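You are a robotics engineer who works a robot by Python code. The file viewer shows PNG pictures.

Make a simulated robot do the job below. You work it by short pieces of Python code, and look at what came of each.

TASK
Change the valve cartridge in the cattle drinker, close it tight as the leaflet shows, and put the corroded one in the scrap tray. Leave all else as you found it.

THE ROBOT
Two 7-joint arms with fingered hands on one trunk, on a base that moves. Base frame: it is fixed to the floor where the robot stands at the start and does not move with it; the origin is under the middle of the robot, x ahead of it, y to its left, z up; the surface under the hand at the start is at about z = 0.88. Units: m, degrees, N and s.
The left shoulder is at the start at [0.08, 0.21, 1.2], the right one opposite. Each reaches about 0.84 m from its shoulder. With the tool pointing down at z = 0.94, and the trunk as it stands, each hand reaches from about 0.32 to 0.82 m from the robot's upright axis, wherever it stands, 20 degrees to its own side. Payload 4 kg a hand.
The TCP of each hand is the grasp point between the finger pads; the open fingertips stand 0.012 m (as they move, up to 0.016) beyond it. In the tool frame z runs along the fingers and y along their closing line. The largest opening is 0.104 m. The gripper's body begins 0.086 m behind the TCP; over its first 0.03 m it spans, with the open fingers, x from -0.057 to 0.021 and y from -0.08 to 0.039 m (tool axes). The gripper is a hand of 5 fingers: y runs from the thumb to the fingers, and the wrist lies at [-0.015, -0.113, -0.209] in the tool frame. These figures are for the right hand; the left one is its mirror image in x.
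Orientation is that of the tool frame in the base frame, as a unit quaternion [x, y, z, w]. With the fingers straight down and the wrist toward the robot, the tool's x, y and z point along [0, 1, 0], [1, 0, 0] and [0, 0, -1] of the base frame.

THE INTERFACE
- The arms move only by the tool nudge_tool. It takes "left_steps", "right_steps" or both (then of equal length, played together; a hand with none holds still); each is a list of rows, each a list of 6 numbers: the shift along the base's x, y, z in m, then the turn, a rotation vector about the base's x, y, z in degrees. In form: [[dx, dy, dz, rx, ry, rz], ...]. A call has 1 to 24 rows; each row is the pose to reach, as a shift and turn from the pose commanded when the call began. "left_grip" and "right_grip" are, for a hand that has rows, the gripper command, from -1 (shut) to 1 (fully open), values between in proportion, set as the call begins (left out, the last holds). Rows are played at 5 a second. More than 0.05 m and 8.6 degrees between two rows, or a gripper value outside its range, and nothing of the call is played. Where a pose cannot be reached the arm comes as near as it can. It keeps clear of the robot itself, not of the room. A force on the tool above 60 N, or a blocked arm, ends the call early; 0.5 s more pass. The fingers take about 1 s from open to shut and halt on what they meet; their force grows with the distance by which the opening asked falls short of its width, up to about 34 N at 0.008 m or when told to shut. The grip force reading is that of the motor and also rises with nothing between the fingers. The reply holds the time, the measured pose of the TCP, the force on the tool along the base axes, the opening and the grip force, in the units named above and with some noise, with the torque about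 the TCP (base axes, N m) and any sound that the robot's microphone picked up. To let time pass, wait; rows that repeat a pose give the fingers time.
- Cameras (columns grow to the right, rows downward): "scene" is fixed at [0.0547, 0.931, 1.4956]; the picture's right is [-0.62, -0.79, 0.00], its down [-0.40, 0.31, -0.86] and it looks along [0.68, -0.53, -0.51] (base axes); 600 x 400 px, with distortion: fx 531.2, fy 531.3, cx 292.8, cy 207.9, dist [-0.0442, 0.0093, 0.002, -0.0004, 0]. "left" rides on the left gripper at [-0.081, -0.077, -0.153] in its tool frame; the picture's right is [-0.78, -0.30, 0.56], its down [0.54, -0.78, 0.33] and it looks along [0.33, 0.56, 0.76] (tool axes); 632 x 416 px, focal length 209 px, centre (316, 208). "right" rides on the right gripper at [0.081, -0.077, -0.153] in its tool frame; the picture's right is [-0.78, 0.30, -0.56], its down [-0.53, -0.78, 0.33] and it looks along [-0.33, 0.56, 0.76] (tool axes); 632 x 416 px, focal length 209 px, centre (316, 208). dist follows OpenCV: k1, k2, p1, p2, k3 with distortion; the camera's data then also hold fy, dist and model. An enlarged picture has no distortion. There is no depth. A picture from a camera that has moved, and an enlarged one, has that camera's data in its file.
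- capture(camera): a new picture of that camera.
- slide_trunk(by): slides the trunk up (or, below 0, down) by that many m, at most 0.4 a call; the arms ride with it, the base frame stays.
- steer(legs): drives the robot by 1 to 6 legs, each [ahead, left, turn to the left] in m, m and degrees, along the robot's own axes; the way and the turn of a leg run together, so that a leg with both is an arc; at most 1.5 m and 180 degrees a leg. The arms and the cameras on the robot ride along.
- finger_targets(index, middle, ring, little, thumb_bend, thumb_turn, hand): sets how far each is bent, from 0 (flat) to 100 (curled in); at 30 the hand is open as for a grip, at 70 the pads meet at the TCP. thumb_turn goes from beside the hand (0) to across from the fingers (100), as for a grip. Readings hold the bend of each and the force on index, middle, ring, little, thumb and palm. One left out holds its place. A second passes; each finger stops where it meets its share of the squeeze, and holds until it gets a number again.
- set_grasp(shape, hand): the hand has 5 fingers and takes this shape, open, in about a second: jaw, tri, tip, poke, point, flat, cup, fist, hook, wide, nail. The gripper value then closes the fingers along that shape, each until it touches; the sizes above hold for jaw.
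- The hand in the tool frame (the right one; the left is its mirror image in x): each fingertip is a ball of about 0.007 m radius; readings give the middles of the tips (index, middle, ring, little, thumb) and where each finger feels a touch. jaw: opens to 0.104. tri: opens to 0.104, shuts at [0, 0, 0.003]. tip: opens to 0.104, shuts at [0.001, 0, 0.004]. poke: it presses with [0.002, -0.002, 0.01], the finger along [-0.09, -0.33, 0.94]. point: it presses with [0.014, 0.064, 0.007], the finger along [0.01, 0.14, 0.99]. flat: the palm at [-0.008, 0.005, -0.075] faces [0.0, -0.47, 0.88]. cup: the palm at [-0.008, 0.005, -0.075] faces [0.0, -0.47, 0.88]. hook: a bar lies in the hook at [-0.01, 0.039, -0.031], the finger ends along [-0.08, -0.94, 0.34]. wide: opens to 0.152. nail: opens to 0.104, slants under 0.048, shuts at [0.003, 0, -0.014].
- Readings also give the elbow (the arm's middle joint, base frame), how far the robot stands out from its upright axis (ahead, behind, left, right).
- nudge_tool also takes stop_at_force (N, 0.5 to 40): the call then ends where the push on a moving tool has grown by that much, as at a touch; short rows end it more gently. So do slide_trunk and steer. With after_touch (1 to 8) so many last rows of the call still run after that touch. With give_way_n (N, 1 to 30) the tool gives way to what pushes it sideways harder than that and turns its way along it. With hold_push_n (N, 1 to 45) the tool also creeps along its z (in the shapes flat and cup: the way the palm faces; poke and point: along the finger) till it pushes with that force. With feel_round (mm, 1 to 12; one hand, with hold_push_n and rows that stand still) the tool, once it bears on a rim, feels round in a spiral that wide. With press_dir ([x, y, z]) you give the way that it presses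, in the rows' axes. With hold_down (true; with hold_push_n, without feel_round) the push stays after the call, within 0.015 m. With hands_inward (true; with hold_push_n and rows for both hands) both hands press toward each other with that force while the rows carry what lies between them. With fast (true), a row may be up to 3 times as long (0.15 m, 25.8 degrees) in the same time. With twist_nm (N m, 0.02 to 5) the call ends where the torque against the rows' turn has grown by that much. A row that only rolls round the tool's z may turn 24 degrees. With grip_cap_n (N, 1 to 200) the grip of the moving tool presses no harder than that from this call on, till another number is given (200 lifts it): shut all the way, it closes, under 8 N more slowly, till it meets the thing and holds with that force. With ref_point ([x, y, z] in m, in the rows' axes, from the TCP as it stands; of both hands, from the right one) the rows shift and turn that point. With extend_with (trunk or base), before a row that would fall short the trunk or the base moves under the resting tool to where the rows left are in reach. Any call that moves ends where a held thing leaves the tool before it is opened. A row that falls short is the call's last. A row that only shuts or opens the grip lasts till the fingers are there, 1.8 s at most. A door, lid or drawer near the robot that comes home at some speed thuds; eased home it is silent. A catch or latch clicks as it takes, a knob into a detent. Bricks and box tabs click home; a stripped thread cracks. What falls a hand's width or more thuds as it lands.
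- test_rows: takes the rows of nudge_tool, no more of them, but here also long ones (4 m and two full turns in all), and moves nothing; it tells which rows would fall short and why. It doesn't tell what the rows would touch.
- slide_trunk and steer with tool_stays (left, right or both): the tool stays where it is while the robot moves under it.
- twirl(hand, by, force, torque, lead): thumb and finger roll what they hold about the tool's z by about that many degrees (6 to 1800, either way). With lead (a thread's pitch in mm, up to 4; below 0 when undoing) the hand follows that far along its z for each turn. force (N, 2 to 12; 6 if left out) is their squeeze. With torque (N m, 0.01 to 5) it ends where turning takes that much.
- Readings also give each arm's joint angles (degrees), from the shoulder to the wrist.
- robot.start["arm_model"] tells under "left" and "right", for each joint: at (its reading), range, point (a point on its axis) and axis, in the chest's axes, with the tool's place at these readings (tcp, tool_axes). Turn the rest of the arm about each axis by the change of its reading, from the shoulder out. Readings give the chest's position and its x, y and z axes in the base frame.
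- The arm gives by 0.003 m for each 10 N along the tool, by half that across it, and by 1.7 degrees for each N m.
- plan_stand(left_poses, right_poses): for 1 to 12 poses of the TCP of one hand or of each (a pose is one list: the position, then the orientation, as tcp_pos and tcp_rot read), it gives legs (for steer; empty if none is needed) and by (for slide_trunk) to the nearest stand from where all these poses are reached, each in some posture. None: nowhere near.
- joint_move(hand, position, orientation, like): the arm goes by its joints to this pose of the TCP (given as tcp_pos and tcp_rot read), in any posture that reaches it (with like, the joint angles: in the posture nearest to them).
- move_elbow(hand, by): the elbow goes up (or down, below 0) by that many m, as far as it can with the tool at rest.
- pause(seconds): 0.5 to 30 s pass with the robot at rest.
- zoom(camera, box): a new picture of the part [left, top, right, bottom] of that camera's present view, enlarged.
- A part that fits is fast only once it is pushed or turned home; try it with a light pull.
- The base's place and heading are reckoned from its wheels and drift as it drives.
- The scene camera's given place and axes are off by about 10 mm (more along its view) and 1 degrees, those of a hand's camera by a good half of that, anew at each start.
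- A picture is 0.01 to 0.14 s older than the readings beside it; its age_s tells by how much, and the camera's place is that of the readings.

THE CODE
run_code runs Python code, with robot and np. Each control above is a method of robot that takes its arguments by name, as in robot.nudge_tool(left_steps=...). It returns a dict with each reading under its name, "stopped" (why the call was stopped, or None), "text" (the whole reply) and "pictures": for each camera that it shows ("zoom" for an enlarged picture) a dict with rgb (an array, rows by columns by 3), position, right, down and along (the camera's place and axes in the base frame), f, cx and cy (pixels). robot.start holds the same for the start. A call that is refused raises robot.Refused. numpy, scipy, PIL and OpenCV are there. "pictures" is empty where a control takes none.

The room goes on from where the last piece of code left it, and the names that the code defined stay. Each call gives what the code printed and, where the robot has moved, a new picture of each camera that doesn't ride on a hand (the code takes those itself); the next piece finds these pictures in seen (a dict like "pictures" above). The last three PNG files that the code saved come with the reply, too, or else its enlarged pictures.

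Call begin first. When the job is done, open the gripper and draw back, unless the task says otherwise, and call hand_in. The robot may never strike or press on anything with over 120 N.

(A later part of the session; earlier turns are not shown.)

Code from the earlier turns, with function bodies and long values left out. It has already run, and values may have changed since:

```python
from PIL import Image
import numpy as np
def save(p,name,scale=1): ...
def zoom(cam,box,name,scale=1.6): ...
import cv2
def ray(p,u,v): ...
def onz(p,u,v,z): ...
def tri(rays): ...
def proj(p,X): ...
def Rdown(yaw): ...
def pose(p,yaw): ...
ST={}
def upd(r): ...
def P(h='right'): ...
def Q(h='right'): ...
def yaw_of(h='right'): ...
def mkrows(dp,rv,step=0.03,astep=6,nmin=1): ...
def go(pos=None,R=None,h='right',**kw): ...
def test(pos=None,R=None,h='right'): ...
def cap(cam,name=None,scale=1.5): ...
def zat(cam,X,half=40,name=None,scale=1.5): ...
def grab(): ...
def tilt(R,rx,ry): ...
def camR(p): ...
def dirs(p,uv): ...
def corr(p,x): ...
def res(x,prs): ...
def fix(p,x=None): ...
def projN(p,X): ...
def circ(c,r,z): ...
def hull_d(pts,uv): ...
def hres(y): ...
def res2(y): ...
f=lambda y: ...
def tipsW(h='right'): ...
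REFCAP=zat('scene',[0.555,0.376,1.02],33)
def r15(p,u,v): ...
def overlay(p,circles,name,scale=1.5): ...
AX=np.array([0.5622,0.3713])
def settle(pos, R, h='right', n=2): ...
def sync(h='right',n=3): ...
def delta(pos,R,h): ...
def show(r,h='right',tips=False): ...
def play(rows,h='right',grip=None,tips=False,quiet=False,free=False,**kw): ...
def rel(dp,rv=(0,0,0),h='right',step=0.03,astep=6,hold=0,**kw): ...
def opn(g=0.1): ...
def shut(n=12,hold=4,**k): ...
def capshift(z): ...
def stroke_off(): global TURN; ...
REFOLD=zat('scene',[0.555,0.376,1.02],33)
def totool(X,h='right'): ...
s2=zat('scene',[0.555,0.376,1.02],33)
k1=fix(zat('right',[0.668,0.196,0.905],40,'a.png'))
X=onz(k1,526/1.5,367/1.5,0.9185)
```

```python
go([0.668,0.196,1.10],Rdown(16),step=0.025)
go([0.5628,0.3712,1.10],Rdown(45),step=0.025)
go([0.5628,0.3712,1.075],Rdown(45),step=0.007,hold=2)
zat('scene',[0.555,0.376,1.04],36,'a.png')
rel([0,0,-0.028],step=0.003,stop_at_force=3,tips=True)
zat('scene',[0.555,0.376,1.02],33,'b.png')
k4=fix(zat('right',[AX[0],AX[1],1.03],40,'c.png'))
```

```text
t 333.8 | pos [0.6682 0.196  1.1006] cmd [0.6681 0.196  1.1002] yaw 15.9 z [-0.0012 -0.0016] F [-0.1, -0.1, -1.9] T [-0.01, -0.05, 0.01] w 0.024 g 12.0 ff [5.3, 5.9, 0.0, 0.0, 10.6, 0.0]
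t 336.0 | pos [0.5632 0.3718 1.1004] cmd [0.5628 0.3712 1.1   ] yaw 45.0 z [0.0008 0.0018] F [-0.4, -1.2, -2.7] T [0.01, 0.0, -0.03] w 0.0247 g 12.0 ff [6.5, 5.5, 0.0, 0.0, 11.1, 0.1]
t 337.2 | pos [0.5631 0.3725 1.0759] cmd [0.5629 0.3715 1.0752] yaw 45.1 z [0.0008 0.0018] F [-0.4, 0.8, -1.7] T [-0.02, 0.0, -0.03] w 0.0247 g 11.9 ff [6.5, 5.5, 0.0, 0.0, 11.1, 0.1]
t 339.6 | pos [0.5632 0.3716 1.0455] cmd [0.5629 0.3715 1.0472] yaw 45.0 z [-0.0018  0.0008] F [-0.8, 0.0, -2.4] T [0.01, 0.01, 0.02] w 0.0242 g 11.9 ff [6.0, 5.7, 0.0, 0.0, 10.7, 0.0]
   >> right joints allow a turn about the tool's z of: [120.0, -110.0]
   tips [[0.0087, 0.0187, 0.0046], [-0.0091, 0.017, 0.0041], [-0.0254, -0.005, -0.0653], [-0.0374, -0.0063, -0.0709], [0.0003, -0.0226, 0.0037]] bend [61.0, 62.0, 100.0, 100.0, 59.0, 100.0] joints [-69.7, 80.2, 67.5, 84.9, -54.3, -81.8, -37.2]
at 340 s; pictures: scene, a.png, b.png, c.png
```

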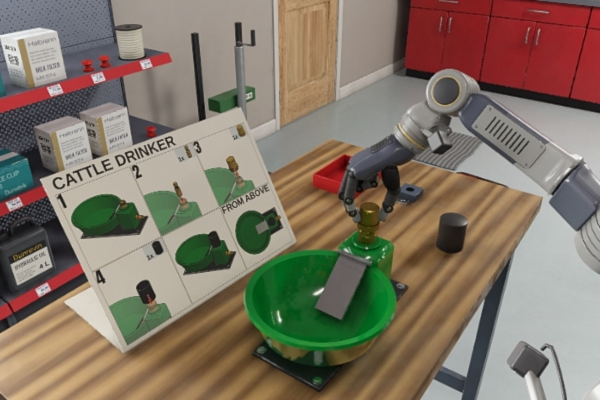

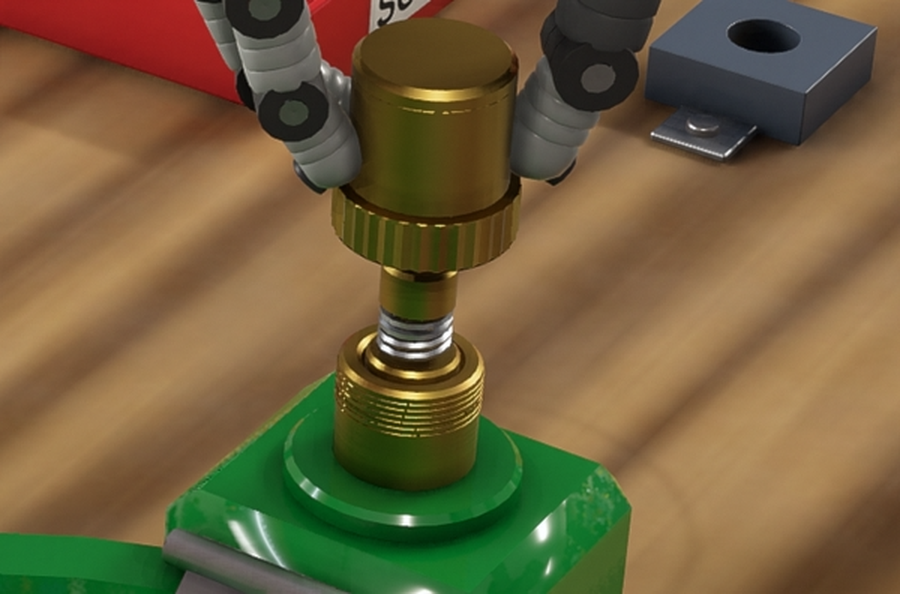

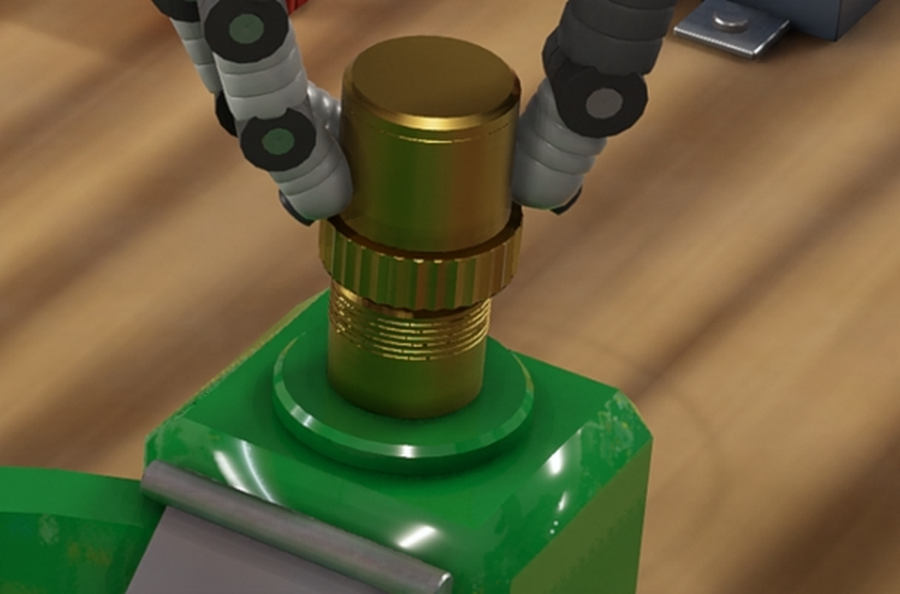

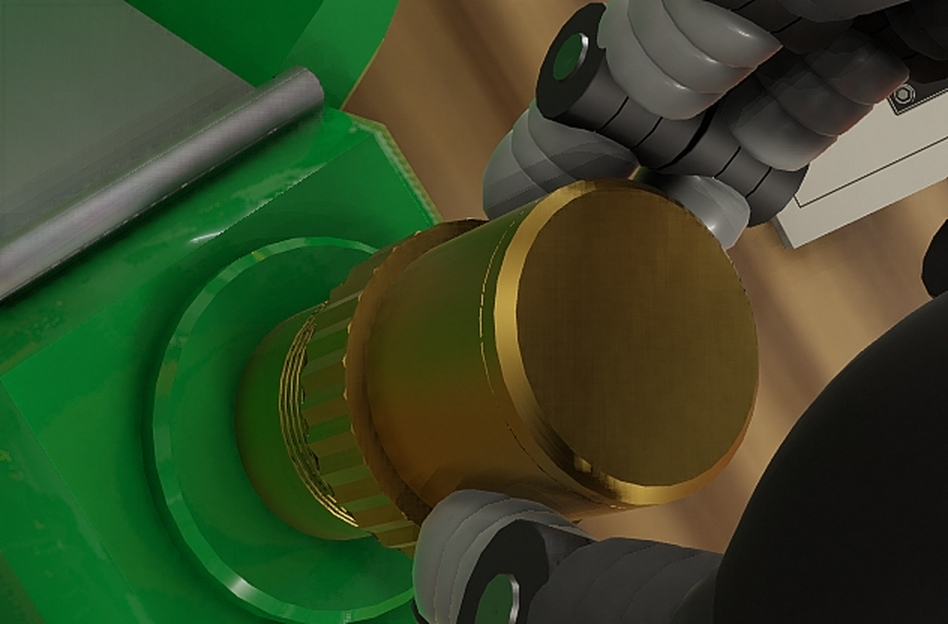

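```python
Cc=onz(k4,322/1.5,434/1.5,0.9915); print(Cc)
Ct=onz(k4,637/1.5,336/1.5,1.0605); print(Ct, Ct-Cc)
cs=[(Cc,0.025,0.9915),(Cc,0.0148,0.9915),(Cc,0.019,1.0305),(Cc,0.019,1.020),(Cc,0.0149,1.0605)]
overlay(k4,cs,'a.png')
```

```text
[0.56   0.3707 0.9915]
[0.5613 0.3712 1.0605] [0.0013 0.0005 0.069 ]
at 340 s; pictures: a.png
```

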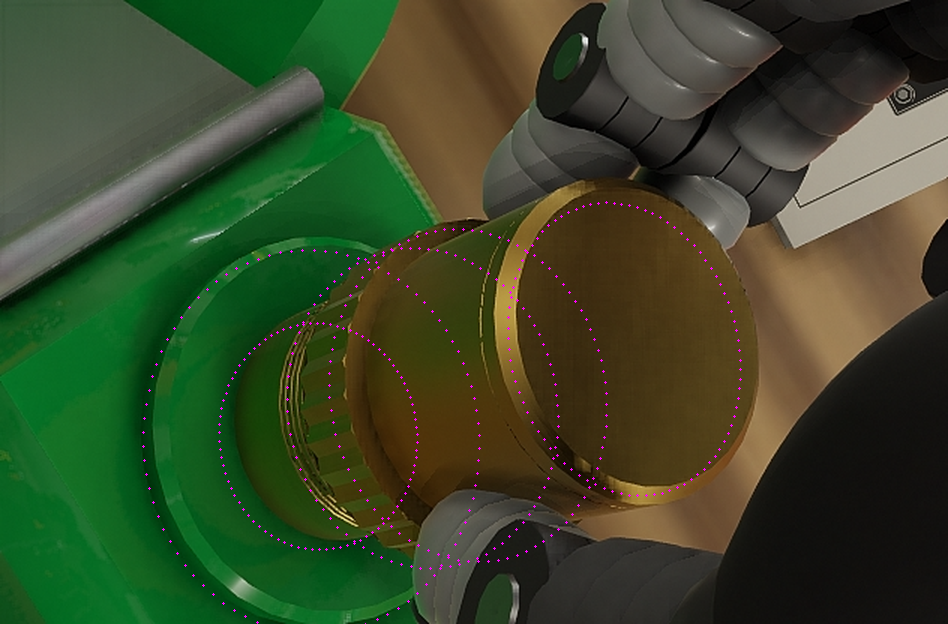

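```python
rel([0.0005,0.0006,-0.002],hold=1)
rel([0,0,-0.016],step=0.001,stop_at_force=4,tips=True)
z=zat('scene',[0.555,0.376,1.02],33,'b.png'); print(capshift(z))
k4=fix(zat('right',[AX[0],AX[1],1.03],40,'c.png'))
```

```text
t 340.3 | pos [0.5645 0.3716 1.0451] cmd [0.5634 0.3721 1.0452] yaw 45.0 z [-0.0018  0.0008] F [-0.2, 0.7, -2.1] T [0.0, 0.02, -0.04] w 0.0245 g 11.9 ff [6.3, 5.7, 0.0, 0.0, 10.9, 0.0]
t 343.3 | pos [0.565  0.3721 1.0357] cmd [0.5634 0.3721 1.0357] yaw 45.0 z [-0.0011  0.0026] F [2.1, -1.1, -0.7] T [0.02, -0.04, 0.03] w 0.0261 g 11.8 ff [6.5, 6.4, 0.1, 0.1, 11.0, 0.0]
   >> right joints allow a turn about the tool's z of: [120.0, -110.0]
   >> stopped in row 12 (right hand): the force on the tool changed by as much as was asked; the commanded pose now lies on the row's line, as far along as the tool got
   tips [[0.0077, 0.019, 0.0037], [-0.0091, 0.017, 0.0041], [-0.0254, -0.005, -0.0653], [-0.0374, -0.0063, -0.0709], [0.0003, -0.0226, 0.0037]] bend [61.0, 62.0, 100.0, 100.0, 58.0, 100.0] joints [-70.1, 78.8, 68.9, 85.2, -53.1, -80.3, -37.5]
(3, -18, 0.91)
at 343 s; pictures: scene, b.png, c.png
```

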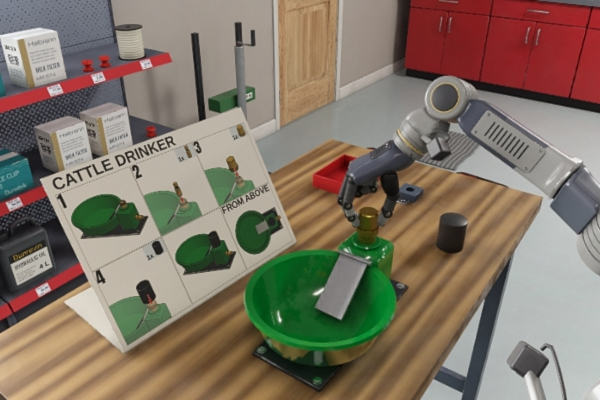

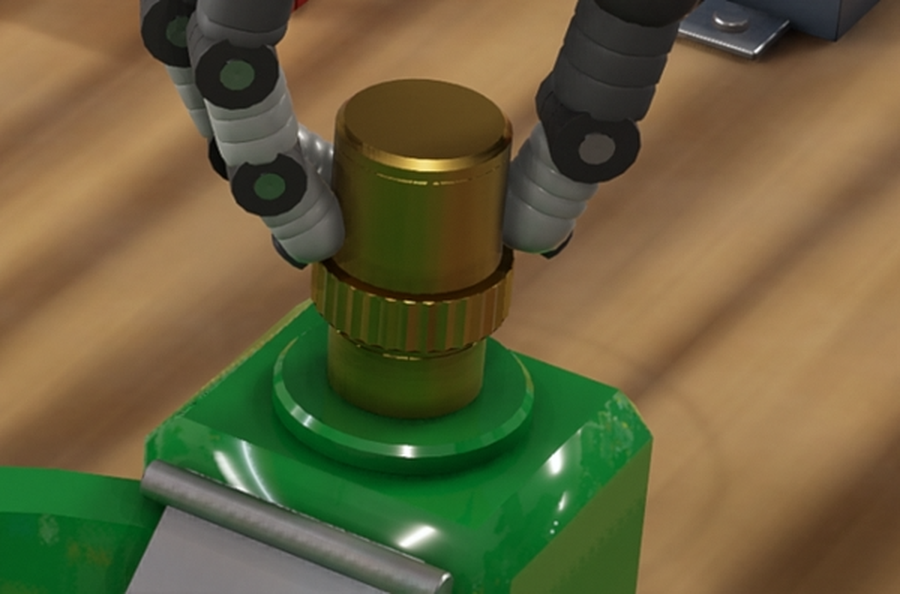

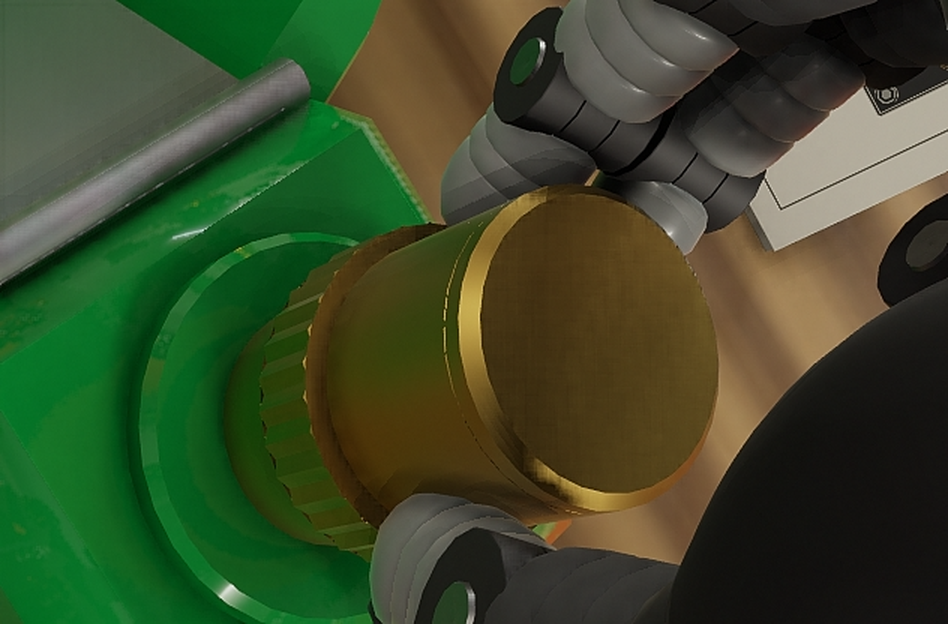

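```python
rel([-0.0005,-0.0004,-0.0012],hold=1)
rel([0,0,-0.0005],[0,0,-70],astep=5,twist_nm=0.3,tips=True); ON=70
z=zat('scene',[0.555,0.376,1.02],33,'a.png'); print(capshift(z))
opn()
go([0.5625,0.3714,1.034],Rdown(45),astep=8,hold=1)
z=zat('scene',[0.555,0.376,1.02],33,'b.png'); print(capshift(z))
```

```text
t 343.7 | pos [0.5649 0.3721 1.0356] cmd [0.5629 0.3717 1.0345] yaw 44.8 z [0.0015 0.0037] F [3.0, -0.6, 1.1] T [0.03, -0.02, 0.02] w 0.0261 g 11.8 ff [6.7, 7.5, 0.0, 0.1, 10.8, 0.0]
t 346.9 | pos [0.5631 0.3701 1.0362] cmd [0.5629 0.3717 1.034 ] yaw -25.4 z [ 0.0049 -0.004 ] F [-2.5, -3.1, 2.4] T [-0.01, 0.0, 0.04] w 0.026 g 12.0 ff [5.7, 6.7, 0.1, 0.0, 12.2, 0.0]
   >> right joints allow a turn about the tool's z of: [50.0, -190.0]
   tips [[0.0083, 0.0196, 0.0037], [-0.0092, 0.017, 0.0033], [-0.0254, -0.005, -0.0653], [-0.0374, -0.0063, -0.0709], [0.0003, -0.0226, 0.0037]] bend [62.0, 62.0, 100.0, 100.0, 59.0, 100.0] joints [-70.9, 77.5, 58.6, 62.5, -93.9, -88.9, 52.8]
(-12, 172, 0.85)
t 351.6 | pos [0.563  0.3719 1.0358] cmd [0.5625 0.3714 1.034 ] yaw 44.7 z [ 0.0055 -0.0023] F [-0.2, 0.1, 0.3] T [-0.01, 0.0, 0.0] w 0.0561 g 0.0 ff [0.0, 0.0, 0.0, 0.0, 0.0, 0.0]
(4, -17, 0.86)
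at 352 s; pictures: scene, a.png, b.png
```

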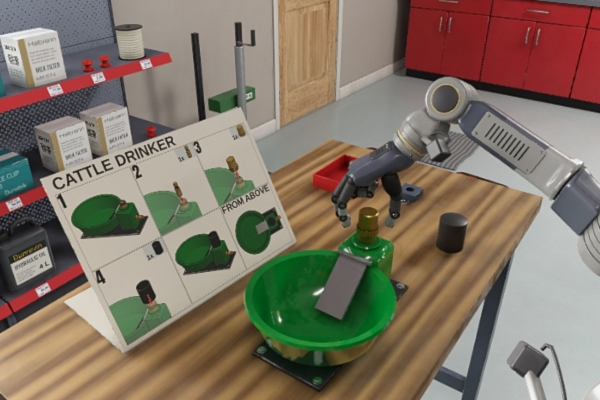

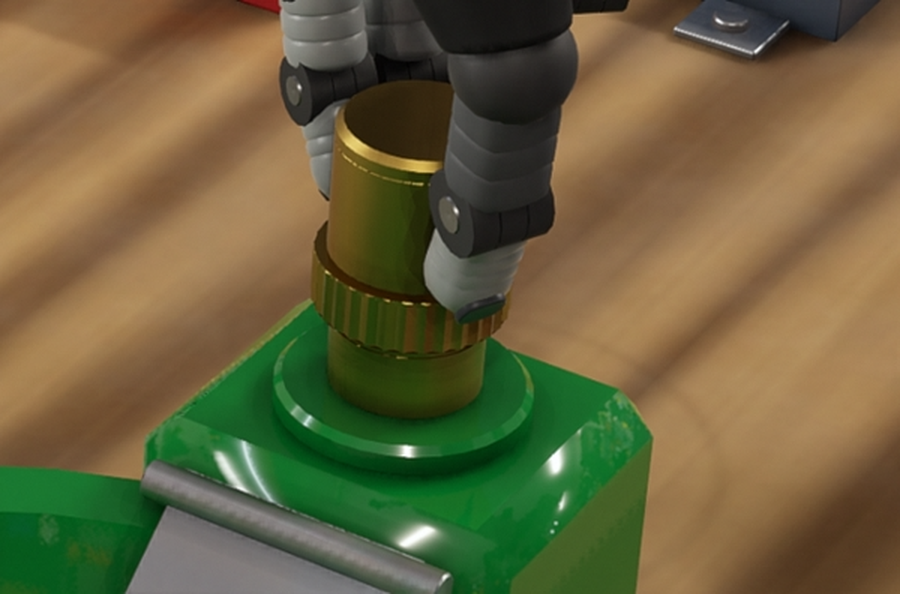

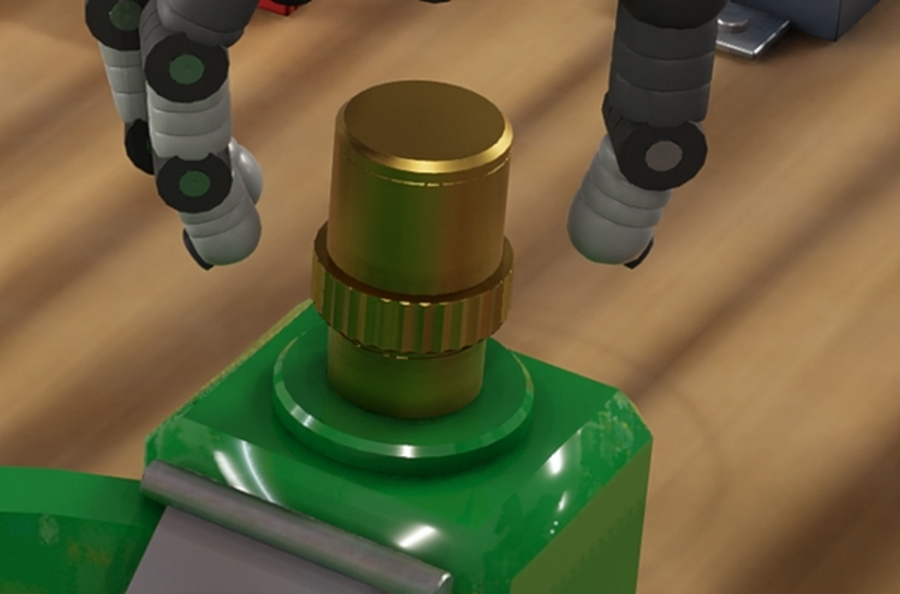

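```python
AX=np.array([0.5624,0.3713])
def stroke_on(ang=120,y0=95,n=12,tw=0.3,astep=8):
    global ON
    zc=1.034-min(ON,1440)/360*0.0015
    go([AX[0],AX[1],zc],Rdown(y0),astep=8,hold=1,quiet=True)
    shut(n,hold=5,quiet=True)
    a0=yaw_of()
    r=rel([0,0,-0.0012*ang/120],[0,0,-ang],astep=astep,twist_nm=tw)
    ON+=a0-yaw_of(); print('ON',round(ON))
    return r
def look(name='b.png'):
    go([AX[0],AX[1],1.034-min(ON,1440)/360*0.0015],Rdown(45),astep=8,hold=1,quiet=True)
    z=zat('scene',[0.555,0.376,1.02],33,name); print('shift',capshift(z)); return z
for k in range(3):
    r=stroke_on(); opn()
    if r['stopped']: break
z=look()
```

```text
t 360.0 | pos [0.5625 0.3709 1.0333] cmd [0.5624 0.3713 1.0325] yaw -24.9 z [0.0017 0.0011] F [-0.8, 2.5, 1.5] T [-0.04, -0.03, 0.02] w 0.0245 g 11.9 ff [4.7, 6.1, 0.0, 0.0, 11.9, 0.0]
ON 190
t 370.9 | pos [0.562  0.3708 1.0331] cmd [0.5624 0.3713 1.032 ] yaw -25.3 z [ 0.0104 -0.0052] F [-1.5, -0.8, 2.3] T [-0.01, -0.03, 0.05] w 0.0246 g 11.9 ff [5.3, 6.3, 0.0, 0.0, 11.6, 0.1]
ON 310
t 382.7 | pos [0.5633 0.3711 1.033 ] cmd [0.5624 0.3713 1.0315] yaw -25.2 z [ 0.0049 -0.004 ] F [-3.9, 0.0, 1.5] T [0.03, 0.01, 0.05] w 0.0269 g 12.2 ff [5.2, 4.7, 0.0, 0.1, 11.8, 0.0]
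ON 430
shift (2, -13, 0.87)
at 387 s; pictures: scene, b.png
```

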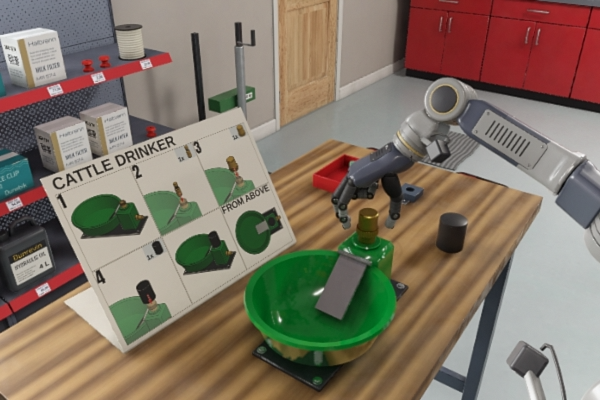

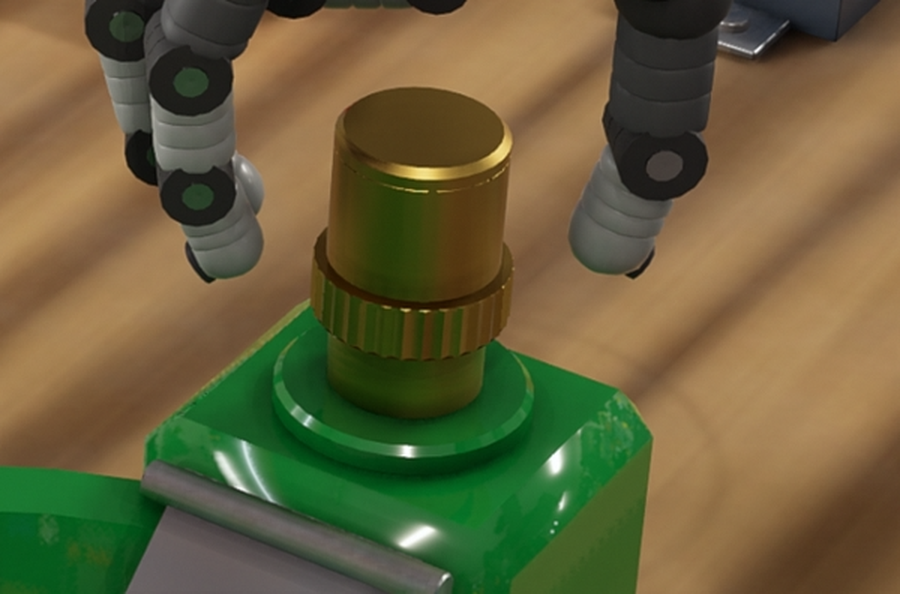

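```python
for k in range(7):
    r=stroke_on(); opn()
    if r['stopped']: break
z=look()
```

```text
t 394.8 | pos [0.5625 0.3714 1.0323] cmd [0.5624 0.3713 1.031 ] yaw -25.3 z [0.0044 0.0004] F [-0.5, -0.2, 1.6] T [0.01, -0.05, 0.07] w 0.0265 g 11.8 ff [5.2, 4.3, 0.0, 0.1, 11.3, 0.0]
ON 550
t 406.3 | pos [0.562  0.372  1.0315] cmd [0.5624 0.3713 1.0305] yaw -25.3 z [ 0.0083 -0.0019] F [-1.6, 2.1, 1.1] T [0.01, 0.01, 0.05] w 0.0281 g 12.0 ff [4.2, 5.8, 0.0, 0.0, 11.5, 0.0]
ON 670
t 417.6 | pos [0.5624 0.3707 1.0326] cmd [0.5624 0.3713 1.03  ] yaw -25.2 z [ 0.0032 -0.0051] F [-0.9, -0.6, 0.8] T [0.03, 0.0, 0.02] w 0.0261 g 11.7 ff [5.0, 6.1, 0.0, 0.0, 11.8, 0.0]
ON 790
t 428.9 | pos [0.5627 0.3711 1.0301] cmd [0.5624 0.3713 1.0295] yaw -25.6 z [ 0.0049 -0.004 ] F [-2.7, 2.0, 0.7] T [0.03, 0.02, 0.04] w 0.0259 g 11.8 ff [4.7, 5.6, 0.1, 0.0, 12.5, 0.0]
ON 911
t 440.7 | pos [0.5631 0.3715 1.0303] cmd [0.5624 0.3713 1.029 ] yaw -24.9 z [ 0.0032 -0.0051] F [-1.4, -0.3, 1.0] T [0.02, 0.0, 0.05] w 0.0238 g 12.4 ff [5.3, 5.9, 0.1, 0.1, 12.9, 0.0]
ON 1031
t 452.4 | pos [0.5619 0.3723 1.0309] cmd [0.5624 0.3713 1.0285] yaw -25.0 z [ 0.0083 -0.0018] F [0.5, 3.2, 1.6] T [-0.01, -0.04, 0.03] w 0.0263 g 11.8 ff [6.9, 7.5, 0.0, 0.0, 12.2, 0.0]
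ON 1150
t 464.5 | pos [0.5628 0.3717 1.0289] cmd [0.5624 0.3713 1.028 ] yaw -25.4 z [ 0.0055 -0.0012] F [-1.1, 2.6, 0.8] T [0.03, -0.01, 0.01] w 0.026 g 11.9 ff [4.9, 5.0, 0.1, 0.0, 11.6, 0.0]
ON 1271
shift (2, -2, 0.9)
at 469 s; pictures: scene, b.png
```

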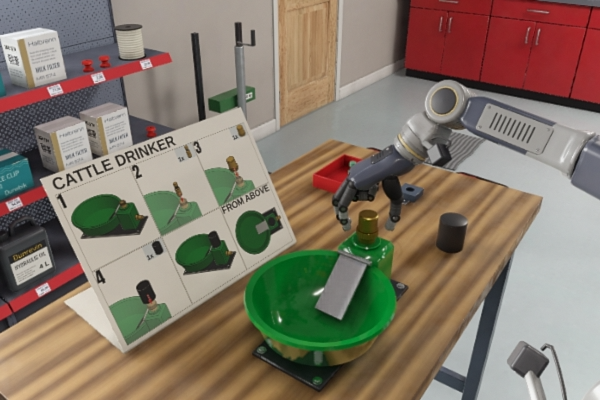

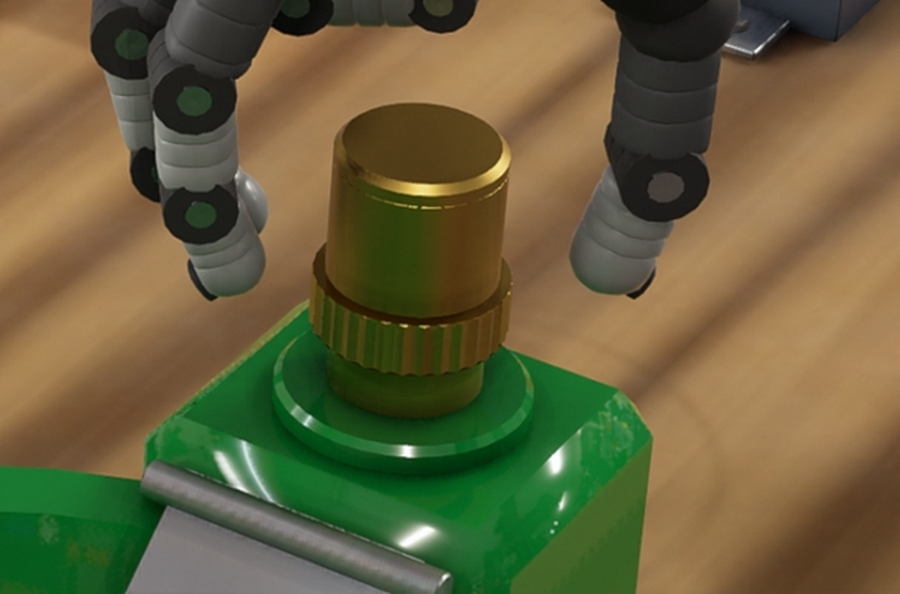

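```python
print(ST['right_joint angles'],ST['right_elbow'])
r=stroke_on(ang=110,y0=90,n=14,tw=0.25,astep=5)
if not r['stopped']:
    opn()
    go([AX[0],AX[1],1.028],Rdown(85),astep=8,hold=1,quiet=True)
    shut(20,hold=8,tips=True)
    for k in range(9):
        a0=yaw_of()
        r=rel([0,0,-0.00005],[0,0,-12],astep=2,twist_nm=0.25)
        ON+=a0-yaw_of(); print('ON',round(ON),r['right_fingertips'][:2],r['right_fingertips'][4])
        if r['stopped'] or r['right_ft_torque'][2]>0.2: break
z=zat('scene',[0.555,0.376,1.02],33,'b.png'); print(capshift(z))
```

```text
[-73.9, 91.5, 85.3, 85.9, -65.4, -67.1, -45.5] [0.1903, 0.2782, 1.2109]
t 479.8 | pos [0.5635 0.3721 1.0288] cmd [0.5624 0.3713 1.0276] yaw -20.4 z [ 0.0084 -0.0015] F [-1.7, 2.7, 3.2] T [0.01, -0.05, 0.01] w 0.0262 g 13.9 ff [6.5, 5.6, 0.0, 0.1, 13.7, 0.0]
ON 1381
t 488.2 | pos [0.5633 0.3715 1.0286] cmd [0.5624 0.3713 1.028 ] yaw 84.8 z [0.0022 0.0039] F [1.3, 1.8, 2.2] T [0.17, -0.08, -0.02] w 0.0253 g 19.9 ff [8.6, 12.9, 0.0, 0.0, 17.1, 0.1]
   >> right joints allow a turn about the tool's z of: [160.0, -80.0]
   tips [[0.0077, 0.0191, 0.0023], [-0.0081, 0.0183, 0.0035], [-0.0241, -0.0053, -0.0648], [-0.0373, -0.0054, -0.0702], [0.0005, -0.0205, 0.0031]] bend [61.0, 60.0, 100.0, 100.0, 59.0, 100.0] joints [-59.4, 92.8, 87.5, 75.0, -54.8, -89.1, -83.9]
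t 490.0 | pos [0.5629 0.3716 1.0285] cmd [0.5624 0.3713 1.0279] yaw 73.1 z [-0.0011  0.0062] F [2.4, 0.9, 4.1] T [0.19, -0.12, 0.02] w 0.025 g 19.8 ff [8.2, 13.8, 0.0, 0.0, 17.7, 0.0]
ON 1393 [[0.0077, 0.0191, 0.0023], [-0.0081, 0.0183, 0.0035]] [-0.0014, -0.0216, 0.0023]
t 491.6 | pos [0.5634 0.3711 1.0285] cmd [0.5624 0.3713 1.0279] yaw 60.9 z [-0.0014  0.0024] F [3.0, 0.5, 1.2] T [0.13, -0.11, 0.05] w 0.0252 g 19.9 ff [8.4, 12.0, 0.0, 0.0, 17.6, 0.1]
ON 1405 [[0.0091, 0.0187, 0.0027], [-0.0081, 0.0183, 0.0035]] [0.0, -0.0216, 0.0035]
t 493.2 | pos [0.5641 0.3713 1.029 ] cmd [0.5624 0.3713 1.0278] yaw 49.1 z [0.0065 0.0061] F [3.3, 0.7, 2.0] T [0.08, -0.07, 0.06] w 0.0251 g 19.8 ff [8.9, 10.6, 0.0, 0.1, 17.4, 0.1]
ON 1417 [[0.0091, 0.0187, 0.0027], [-0.01, 0.0194, 0.0048]] [0.0006, -0.0213, 0.0033]
t 494.7 | pos [0.5637 0.3716 1.0291] cmd [0.5624 0.3713 1.0278] yaw 37.3 z [0.0062 0.0036] F [0.4, -0.7, 1.1] T [0.07, -0.11, 0.13] w 0.0251 g 19.7 ff [7.8, 11.1, 0.0, 0.0, 18.5, 0.2]
ON 1428 [[0.0091, 0.0187, 0.0027], [-0.0093, 0.0193, 0.0033]] [0.0, -0.0206, 0.0023]
t 496.2 | pos [0.5626 0.3718 1.028 ] cmd [0.5624 0.3713 1.0277] yaw 25.3 z [ 0.0089 -0.0009] F [-0.3, -0.8, 0.5] T [0.05, -0.11, 0.15] w 0.025 g 19.7 ff [7.2, 10.7, 0.1, 0.1, 18.2, 0.1]
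ON 1440 [[0.0091, 0.0187, 0.0027], [-0.01, 0.0188, 0.0042]] [-0.0006, -0.0209, 0.0011]
t 497.6 | pos [0.5627 0.3714 1.028 ] cmd [0.5624 0.3713 1.0277] yaw 13.3 z [0.0097 0.0026] F [0.6, -0.7, 1.2] T [-0.02, -0.13, 0.19] w 0.025 g 20.1 ff [7.5, 11.2, 0.0, 0.1, 18.5, 0.0]
ON 1452 [[0.0091, 0.0187, 0.0027], [-0.01, 0.0188, 0.0042]] [-0.0006, -0.0209, 0.0011]
t 499.1 | pos [0.5626 0.3709 1.0285] cmd [0.5624 0.3713 1.0276] yaw 1.1 z [ 0.0071 -0.0042] F [0.7, -1.9, 2.7] T [-0.05, -0.16, 0.25] w 0.0236 g 19.8 ff [9.1, 13.1, 0.0, 0.1, 19.6, 0.0]
ON 1465 [[0.0096, 0.0177, 0.0026], [-0.0092, 0.0191, 0.0042]] [-0.0019, -0.0219, 0.0025]
(1, 0, 0.94)
at 499 s; pictures: scene, b.png
```

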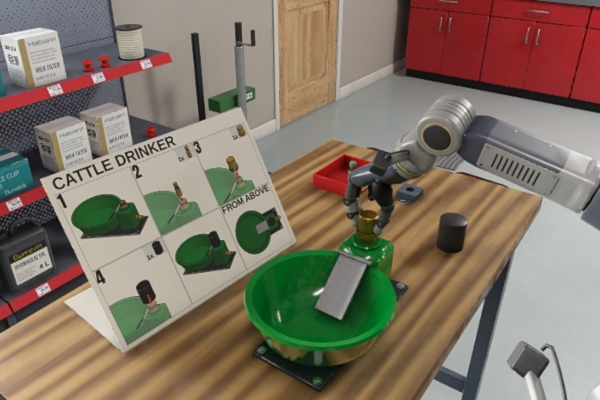

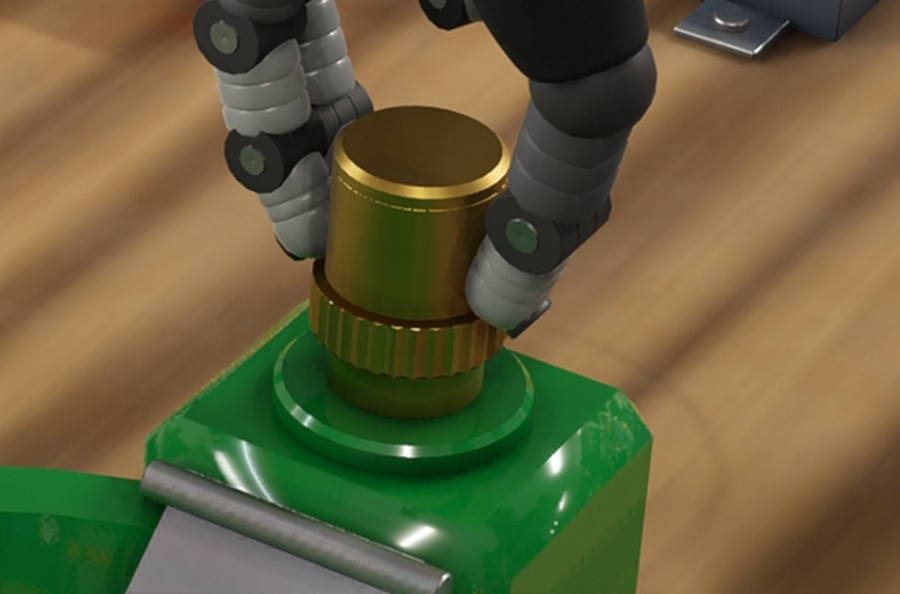

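```python
def tq(n=3):
    v=[]
    for i in range(n):
        r=robot.nudge_tool(right_steps=[[0]*6]*2); upd(r); v.append(r['right_ft_torque'][2])
        if 'heard' in r['text']: print(r['text'])
    return np.mean(v)
def knurl(): return robot.zoom(camera='right',box=[255,205,360,275])['pictures']['zoom']['rgb']
KN=[knurl()]; print('tq',tq())
for k in range(5):
    a0=yaw_of()
    r=rel([0,0,0],[0,0,-6],astep=1.5,twist_nm=0.2)
    ON+=a0-yaw_of(); t_=tq(); print('ON',round(ON),'tq %.3f'%t_,r['right_fingertips'][:2],r['right_fingertips'][4]); KN.append(knurl())
    if r['stopped'] or t_>0.42: break
ims=[k_[60:400,60:380] for k_ in KN]
while len(ims)<6: ims.append(np.zeros_like(ims[0]))
Image.fromarray(np.vstack([np.hstack(ims[:3]),np.hstack(ims[3:6])])).resize((1344,952),Image.LANCZOS).save('a.png')
```

```text
tq 0.2333333333333333
t 501.8 | pos [0.5622 0.3727 1.0298] cmd [0.5624 0.3713 1.0276] yaw -4.6 z [ 0.0113 -0.0005] F [0.3, 1.3, 1.9] T [-0.06, -0.16, 0.25] w 0.0248 g 19.7 ff [7.8, 14.0, 0.0, 0.0, 16.9, 0.0]
ON 1470 tq 0.180 [[0.0096, 0.0177, 0.0026], [-0.0097, 0.02, 0.0034]] [0.0023, -0.0214, 0.0019]
t 504.7 | pos [0.5628 0.373  1.0287] cmd [0.5624 0.3713 1.0276] yaw -10.6 z [0.0087 0.002 ] F [0.8, 5.3, 3.2] T [0.0, -0.11, 0.24] w 0.023 g 20.3 ff [7.4, 14.0, 0.1, 0.0, 18.1, 0.0]
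ON 1476 tq 0.263 [[0.0089, 0.0177, 0.0022], [-0.0097, 0.02, 0.0034]] [-0.0013, -0.021, 0.0028]
t 507.5 | pos [0.5628 0.3726 1.0287] cmd [0.5624 0.3713 1.0276] yaw -16.3 z [0.0072 0.0004] F [3.1, 4.3, 3.6] T [-0.01, -0.2, 0.3] w 0.0231 g 20.2 ff [8.5, 14.2, 0.1, 0.0, 16.5, 0.0]
ON 1482 tq 0.293 [[0.0079, 0.018, 0.003], [-0.0097, 0.02, 0.0034]] [-0.0012, -0.0201, 0.0024]
t 510.3 | pos [0.5629 0.3728 1.0287] cmd [0.5624 0.3713 1.0276] yaw -22.4 z [ 0.0061 -0.0055] F [0.8, 4.2, 3.6] T [-0.06, -0.14, 0.31] w 0.023 g 19.8 ff [7.6, 13.8, 0.0, 0.0, 17.8, 0.1]
ON 1488 tq 0.317 [[0.0079, 0.018, 0.003], [-0.0097, 0.02, 0.0034]] [0.0004, -0.0211, 0.0032]
t 512.9 | pos [0.5629 0.3725 1.0288] cmd [0.5624 0.3713 1.0276] yaw -28.3 z [0.0096 0.0034] F [1.3, 4.1, 1.2] T [-0.04, -0.18, 0.32] w 0.0231 g 19.9 ff [8.0, 14.2, 0.0, 0.1, 18.5, 0.1]
ON 1494 tq 0.340 [[0.0079, 0.018, 0.003], [-0.0097, 0.02, 0.0034]] [0.0004, -0.0211, 0.0032]
at 514 s; pictures: scene, a.png
```

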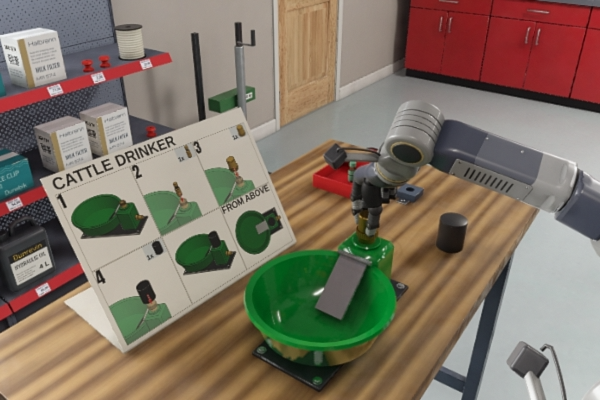

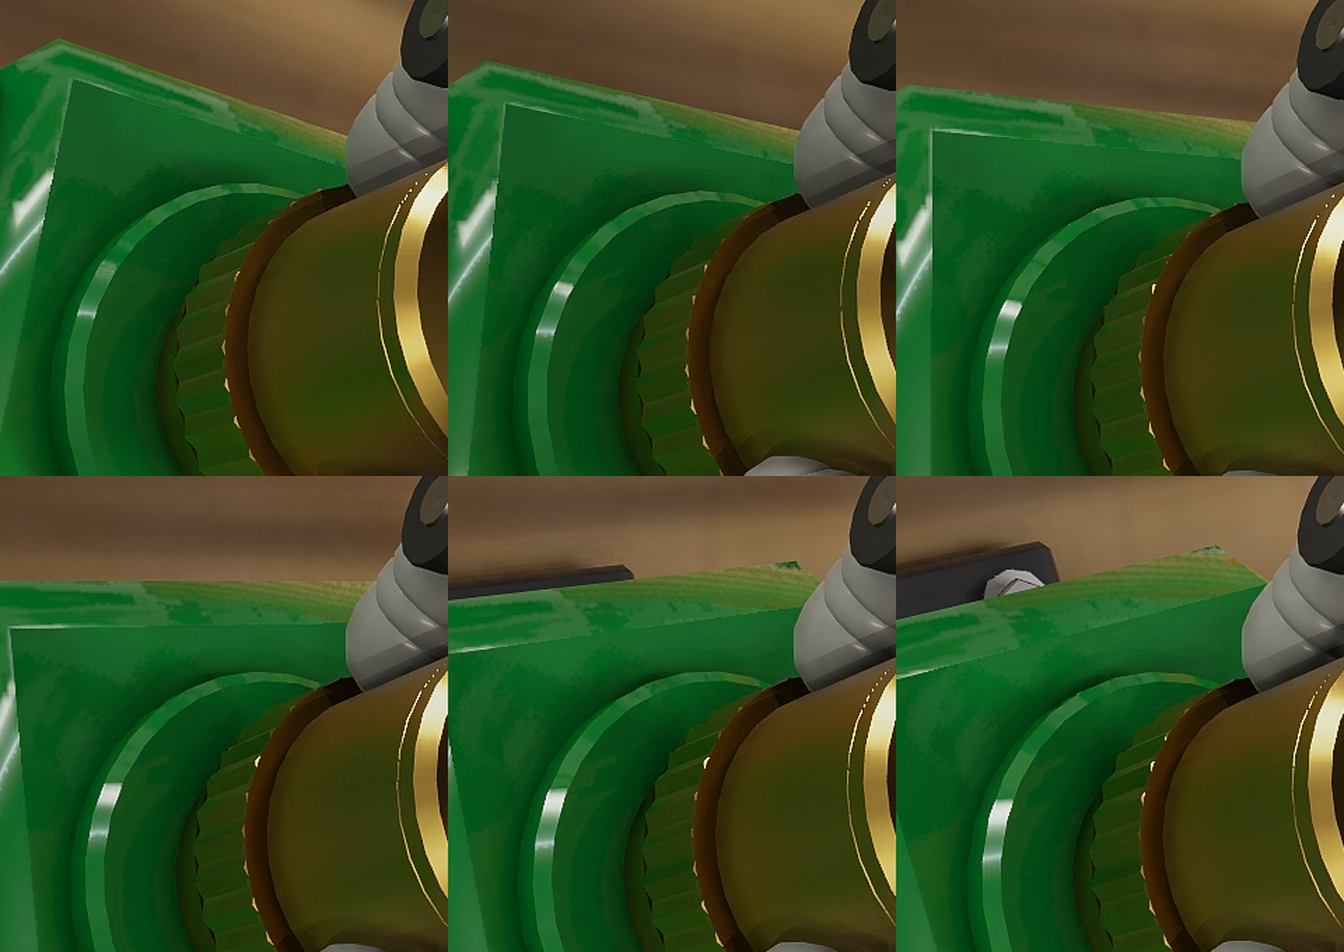

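```python
opn()
go([AX[0],AX[1],1.028],Rdown(45),astep=8,hold=1,tips=True)
def edgeshift(z):
    # sub-pixel height of the cap top's far edge and of its near chamfer, vs the reference
    g=lambda p:cv2.GaussianBlur(p['rgb'].astype(np.float32),(0,0),0.8)
    A=g(REFCAP);B=g(z); out=[]
    for (y0,y1,x0,x1,ch) in [(62,82,262,300,2),(62,82,262,300,0),(118,146,262,300,1),(285,315,250,300,1)]:
        a=np.gradient(A[y0:y1,x0:x1,ch],axis=0); best=[]
        for dy in np.arange(-3,3.01,0.05):
            Bs=cv2.warpAffine(B[:,:,ch],np.float32([[1,0,0],[0,1,-dy]]),(B.shape[1],B.shape[0]),flags=cv2.INTER_CUBIC)
            b=np.gradient(Bs[y0:y1,x0:x1],axis=0); best.append(((a*b).sum()/np.sqrt((a*a).sum()*(b*b).sum()),dy))
        c,dy=max(best); out.append((round(float(dy),2),round(float(c),2)))
    return out
for i in range(2):
    z=zat('scene',[0.555,0.376,1.02],33,'b.png'); print(edgeshift(z))
Image.fromarray(np.hstack([REFCAP['rgb'][60:300,170:380],z['rgb'][60:300,170:380]])).resize((1260,720),Image.LANCZOS).save('a.png')
```

```text
t 519.5 | pos [0.563  0.3724 1.0288] cmd [0.5624 0.3713 1.028 ] yaw 45.1 z [-0.0008 -0.0018] F [-0.6, 0.0, 0.3] T [0.02, 0.01, 0.03] w 0.0566 g 0.0 ff [0.0, 0.1, 0.1, 0.0, 0.0, 0.0]
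   >> right joints allow a turn about the tool's z of: [120.0, -120.0]
   tips [[0.0084, 0.0347, 0.0028], [-0.0088, 0.036, 0.0034], [-0.0253, -0.007, -0.0559], [-0.0357, -0.0092, -0.0615], [0.0002, -0.0366, 0.0032]] bend [48.0, 48.0, 95.0, 96.0, 49.0, 100.0] joints [-73.5, 90.2, 83.9, 85.4, -64.5, -68.3, -44.6]
[(0.2, 1.0), (0.2, 1.0), (0.15, 0.97), (-0.0, 1.0)]
[(0.2, 1.0), (0.2, 1.0), (0.15, 0.97), (-0.0, 1.0)]
at 519 s; pictures: scene, b.png, a.png
```

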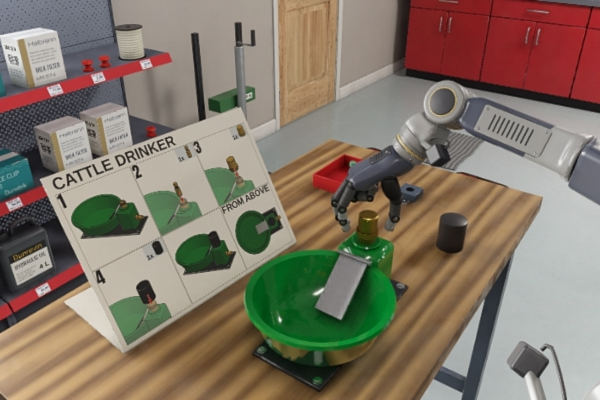

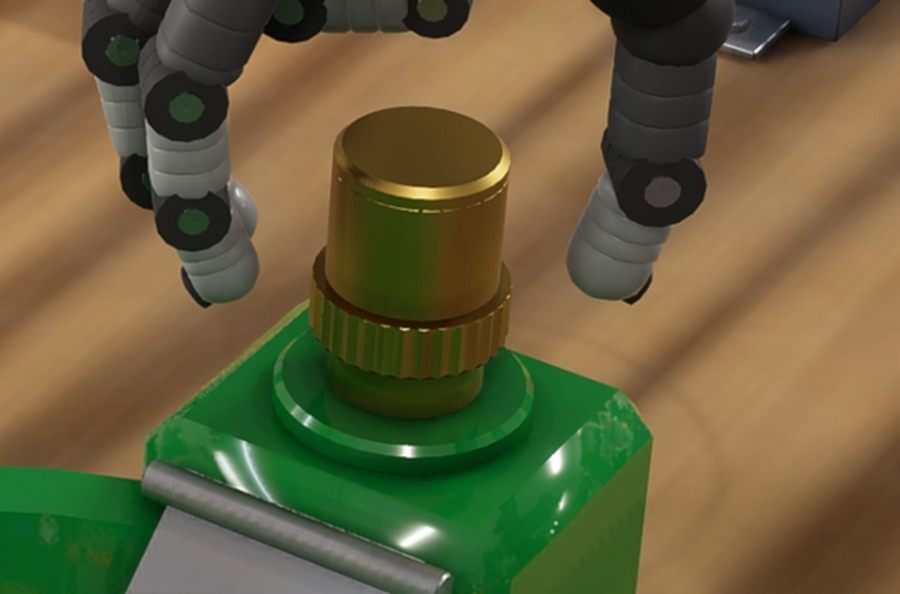

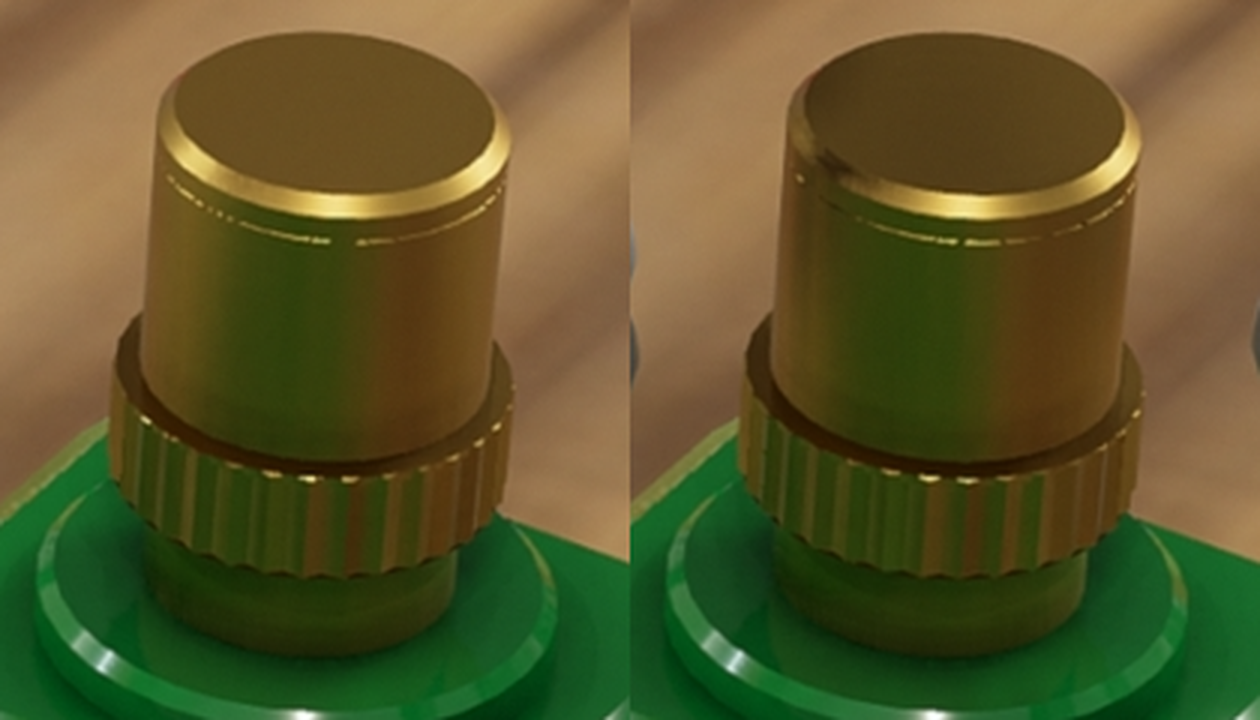

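```python
go([AX[0],AX[1],1.028],Rdown(60),astep=8,hold=1,quiet=True)
shut(22,hold=9,tips=True)
print('tq',tq())
for k in range(10):
    a0=yaw_of()
    r=rel([0,0,0],[0,0,-5],astep=1.25,twist_nm=0.3)
    ON+=a0-yaw_of(); t_=tq(); print('ON',round(ON),'tq %.3f'%t_,r['right_fingertips'][:2],r['right_fingertips'][4])
    if t_>0.43: break
opn()
go([AX[0],AX[1],1.028],Rdown(45),astep=8,hold=1)
z=zat('scene',[0.555,0.376,1.02],33,'b.png'); print(edgeshift(z))
```

```text
t 524.0 | pos [0.5626 0.3717 1.0287] cmd [0.5624 0.3713 1.028 ] yaw 59.9 z [-0.0014  0.0025] F [1.0, 1.2, 0.7] T [0.06, -0.12, 0.0] w 0.024 g 15.5 ff [7.2, 8.8, 0.0, 0.0, 14.4, 0.1]
   >> right joints allow a turn about the tool's z of: [130.0, -100.0]
   tips [[0.0092, 0.0185, 0.0043], [-0.0092, 0.0197, 0.0041], [-0.0253, -0.0053, -0.0648], [-0.0368, -0.0055, -0.0712], [0.0005, -0.0205, 0.0024]] bend [61.0, 60.0, 100.0, 100.0, 59.0, 100.0] joints [-68.6, 91.4, 85.1, 83.5, -58.4, -76.3, -61.5]
tq 0.0
t 526.6 | pos [0.5625 0.3728 1.0296] cmd [0.5624 0.3713 1.028 ] yaw 55.6 z [-0.0051  0.0037] F [-0.8, 1.5, 3.1] T [0.13, -0.09, 0.2] w 0.0228 g 21.5 ff [10.0, 11.9, 0.0, 0.0, 20.7, 0.1]
ON 1498 tq 0.227 [[0.0088, 0.0174, 0.0037], [-0.0092, 0.0197, 0.0041]] [-0.0017, -0.0209, 0.0037]
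t 529.5 | pos [0.5627 0.3723 1.0294] cmd [0.5624 0.3713 1.028 ] yaw 50.8 z [0.0039 0.005 ] F [-0.8, 2.0, 0.7] T [0.07, -0.02, 0.36] w 0.0223 g 22.2 ff [13.7, 11.4, 0.0, 0.1, 22.1, 0.1]
ON 1503 tq 0.340 [[0.0094, 0.0183, 0.0044], [-0.0092, 0.0197, 0.0041]] [-0.0017, -0.0209, 0.0037]
t 532.1 | pos [0.5627 0.3716 1.0284] cmd [0.5624 0.3713 1.028 ] yaw 45.8 z [0.0023 0.0056] F [1.6, 0.8, 2.3] T [0.06, -0.01, 0.4] w 0.0225 g 22.4 ff [12.6, 10.7, 0.0, 0.0, 22.9, 0.1]
ON 1508 tq 0.350 [[0.0092, 0.0192, 0.0035], [-0.0091, 0.0188, 0.0048]] [-0.001, -0.0207, 0.0031]
t 534.7 | pos [0.5632 0.3714 1.0288] cmd [0.5624 0.3713 1.028 ] yaw 40.5 z [-0.0001  0.0045] F [3.7, -0.7, 2.5] T [0.07, -0.05, 0.4] w 0.0226 g 21.8 ff [11.5, 11.4, 0.0, 0.0, 22.9, 0.1]
ON 1513 tq 0.390 [[0.0075, 0.0189, 0.0044], [-0.0091, 0.0188, 0.0048]] [0.0007, -0.0213, 0.0024]
t 537.3 | pos [0.5635 0.3711 1.0288] cmd [0.5624 0.3713 1.028 ] yaw 35.7 z [0.0027 0.0009] F [2.2, -2.9, 1.5] T [0.07, -0.03, 0.46] w 0.0222 g 22.2 ff [11.2, 11.0, 0.0, 0.0, 24.3, 0.0]
ON 1518 tq 0.410 [[0.0079, 0.0173, 0.0037], [-0.0091, 0.0188, 0.0048]] [-0.0008, -0.022, 0.0028]
t 539.9 | pos [0.5636 0.3706 1.0288] cmd [0.5624 0.3713 1.028 ] yaw 30.8 z [0.0055 0.0015] F [1.6, -3.2, 2.5] T [0.03, -0.02, 0.45] w 0.0221 g 21.7 ff [11.3, 10.7, 0.0, 0.1, 24.4, 0.0]
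ON 1522 tq 0.453 [[0.0095, 0.018, 0.0044], [-0.0091, 0.0188, 0.0048]] [0.0005, -0.0212, 0.0038]
t 544.4 | pos [0.5628 0.3717 1.0278] cmd [0.5624 0.3713 1.028 ] yaw 45.1 z [ 0.0018 -0.0008] F [0.5, 0.7, 1.1] T [0.01, 0.02, 0.0] w 0.0575 g 0.1 ff [0.0, 0.1, 0.1, 0.0, 0.1, 0.0]
[(0.25, 1.0), (0.25, 1.0), (0.25, 0.97), (-0.0, 1.0)]
at 544 s; pictures: scene, b.png
```

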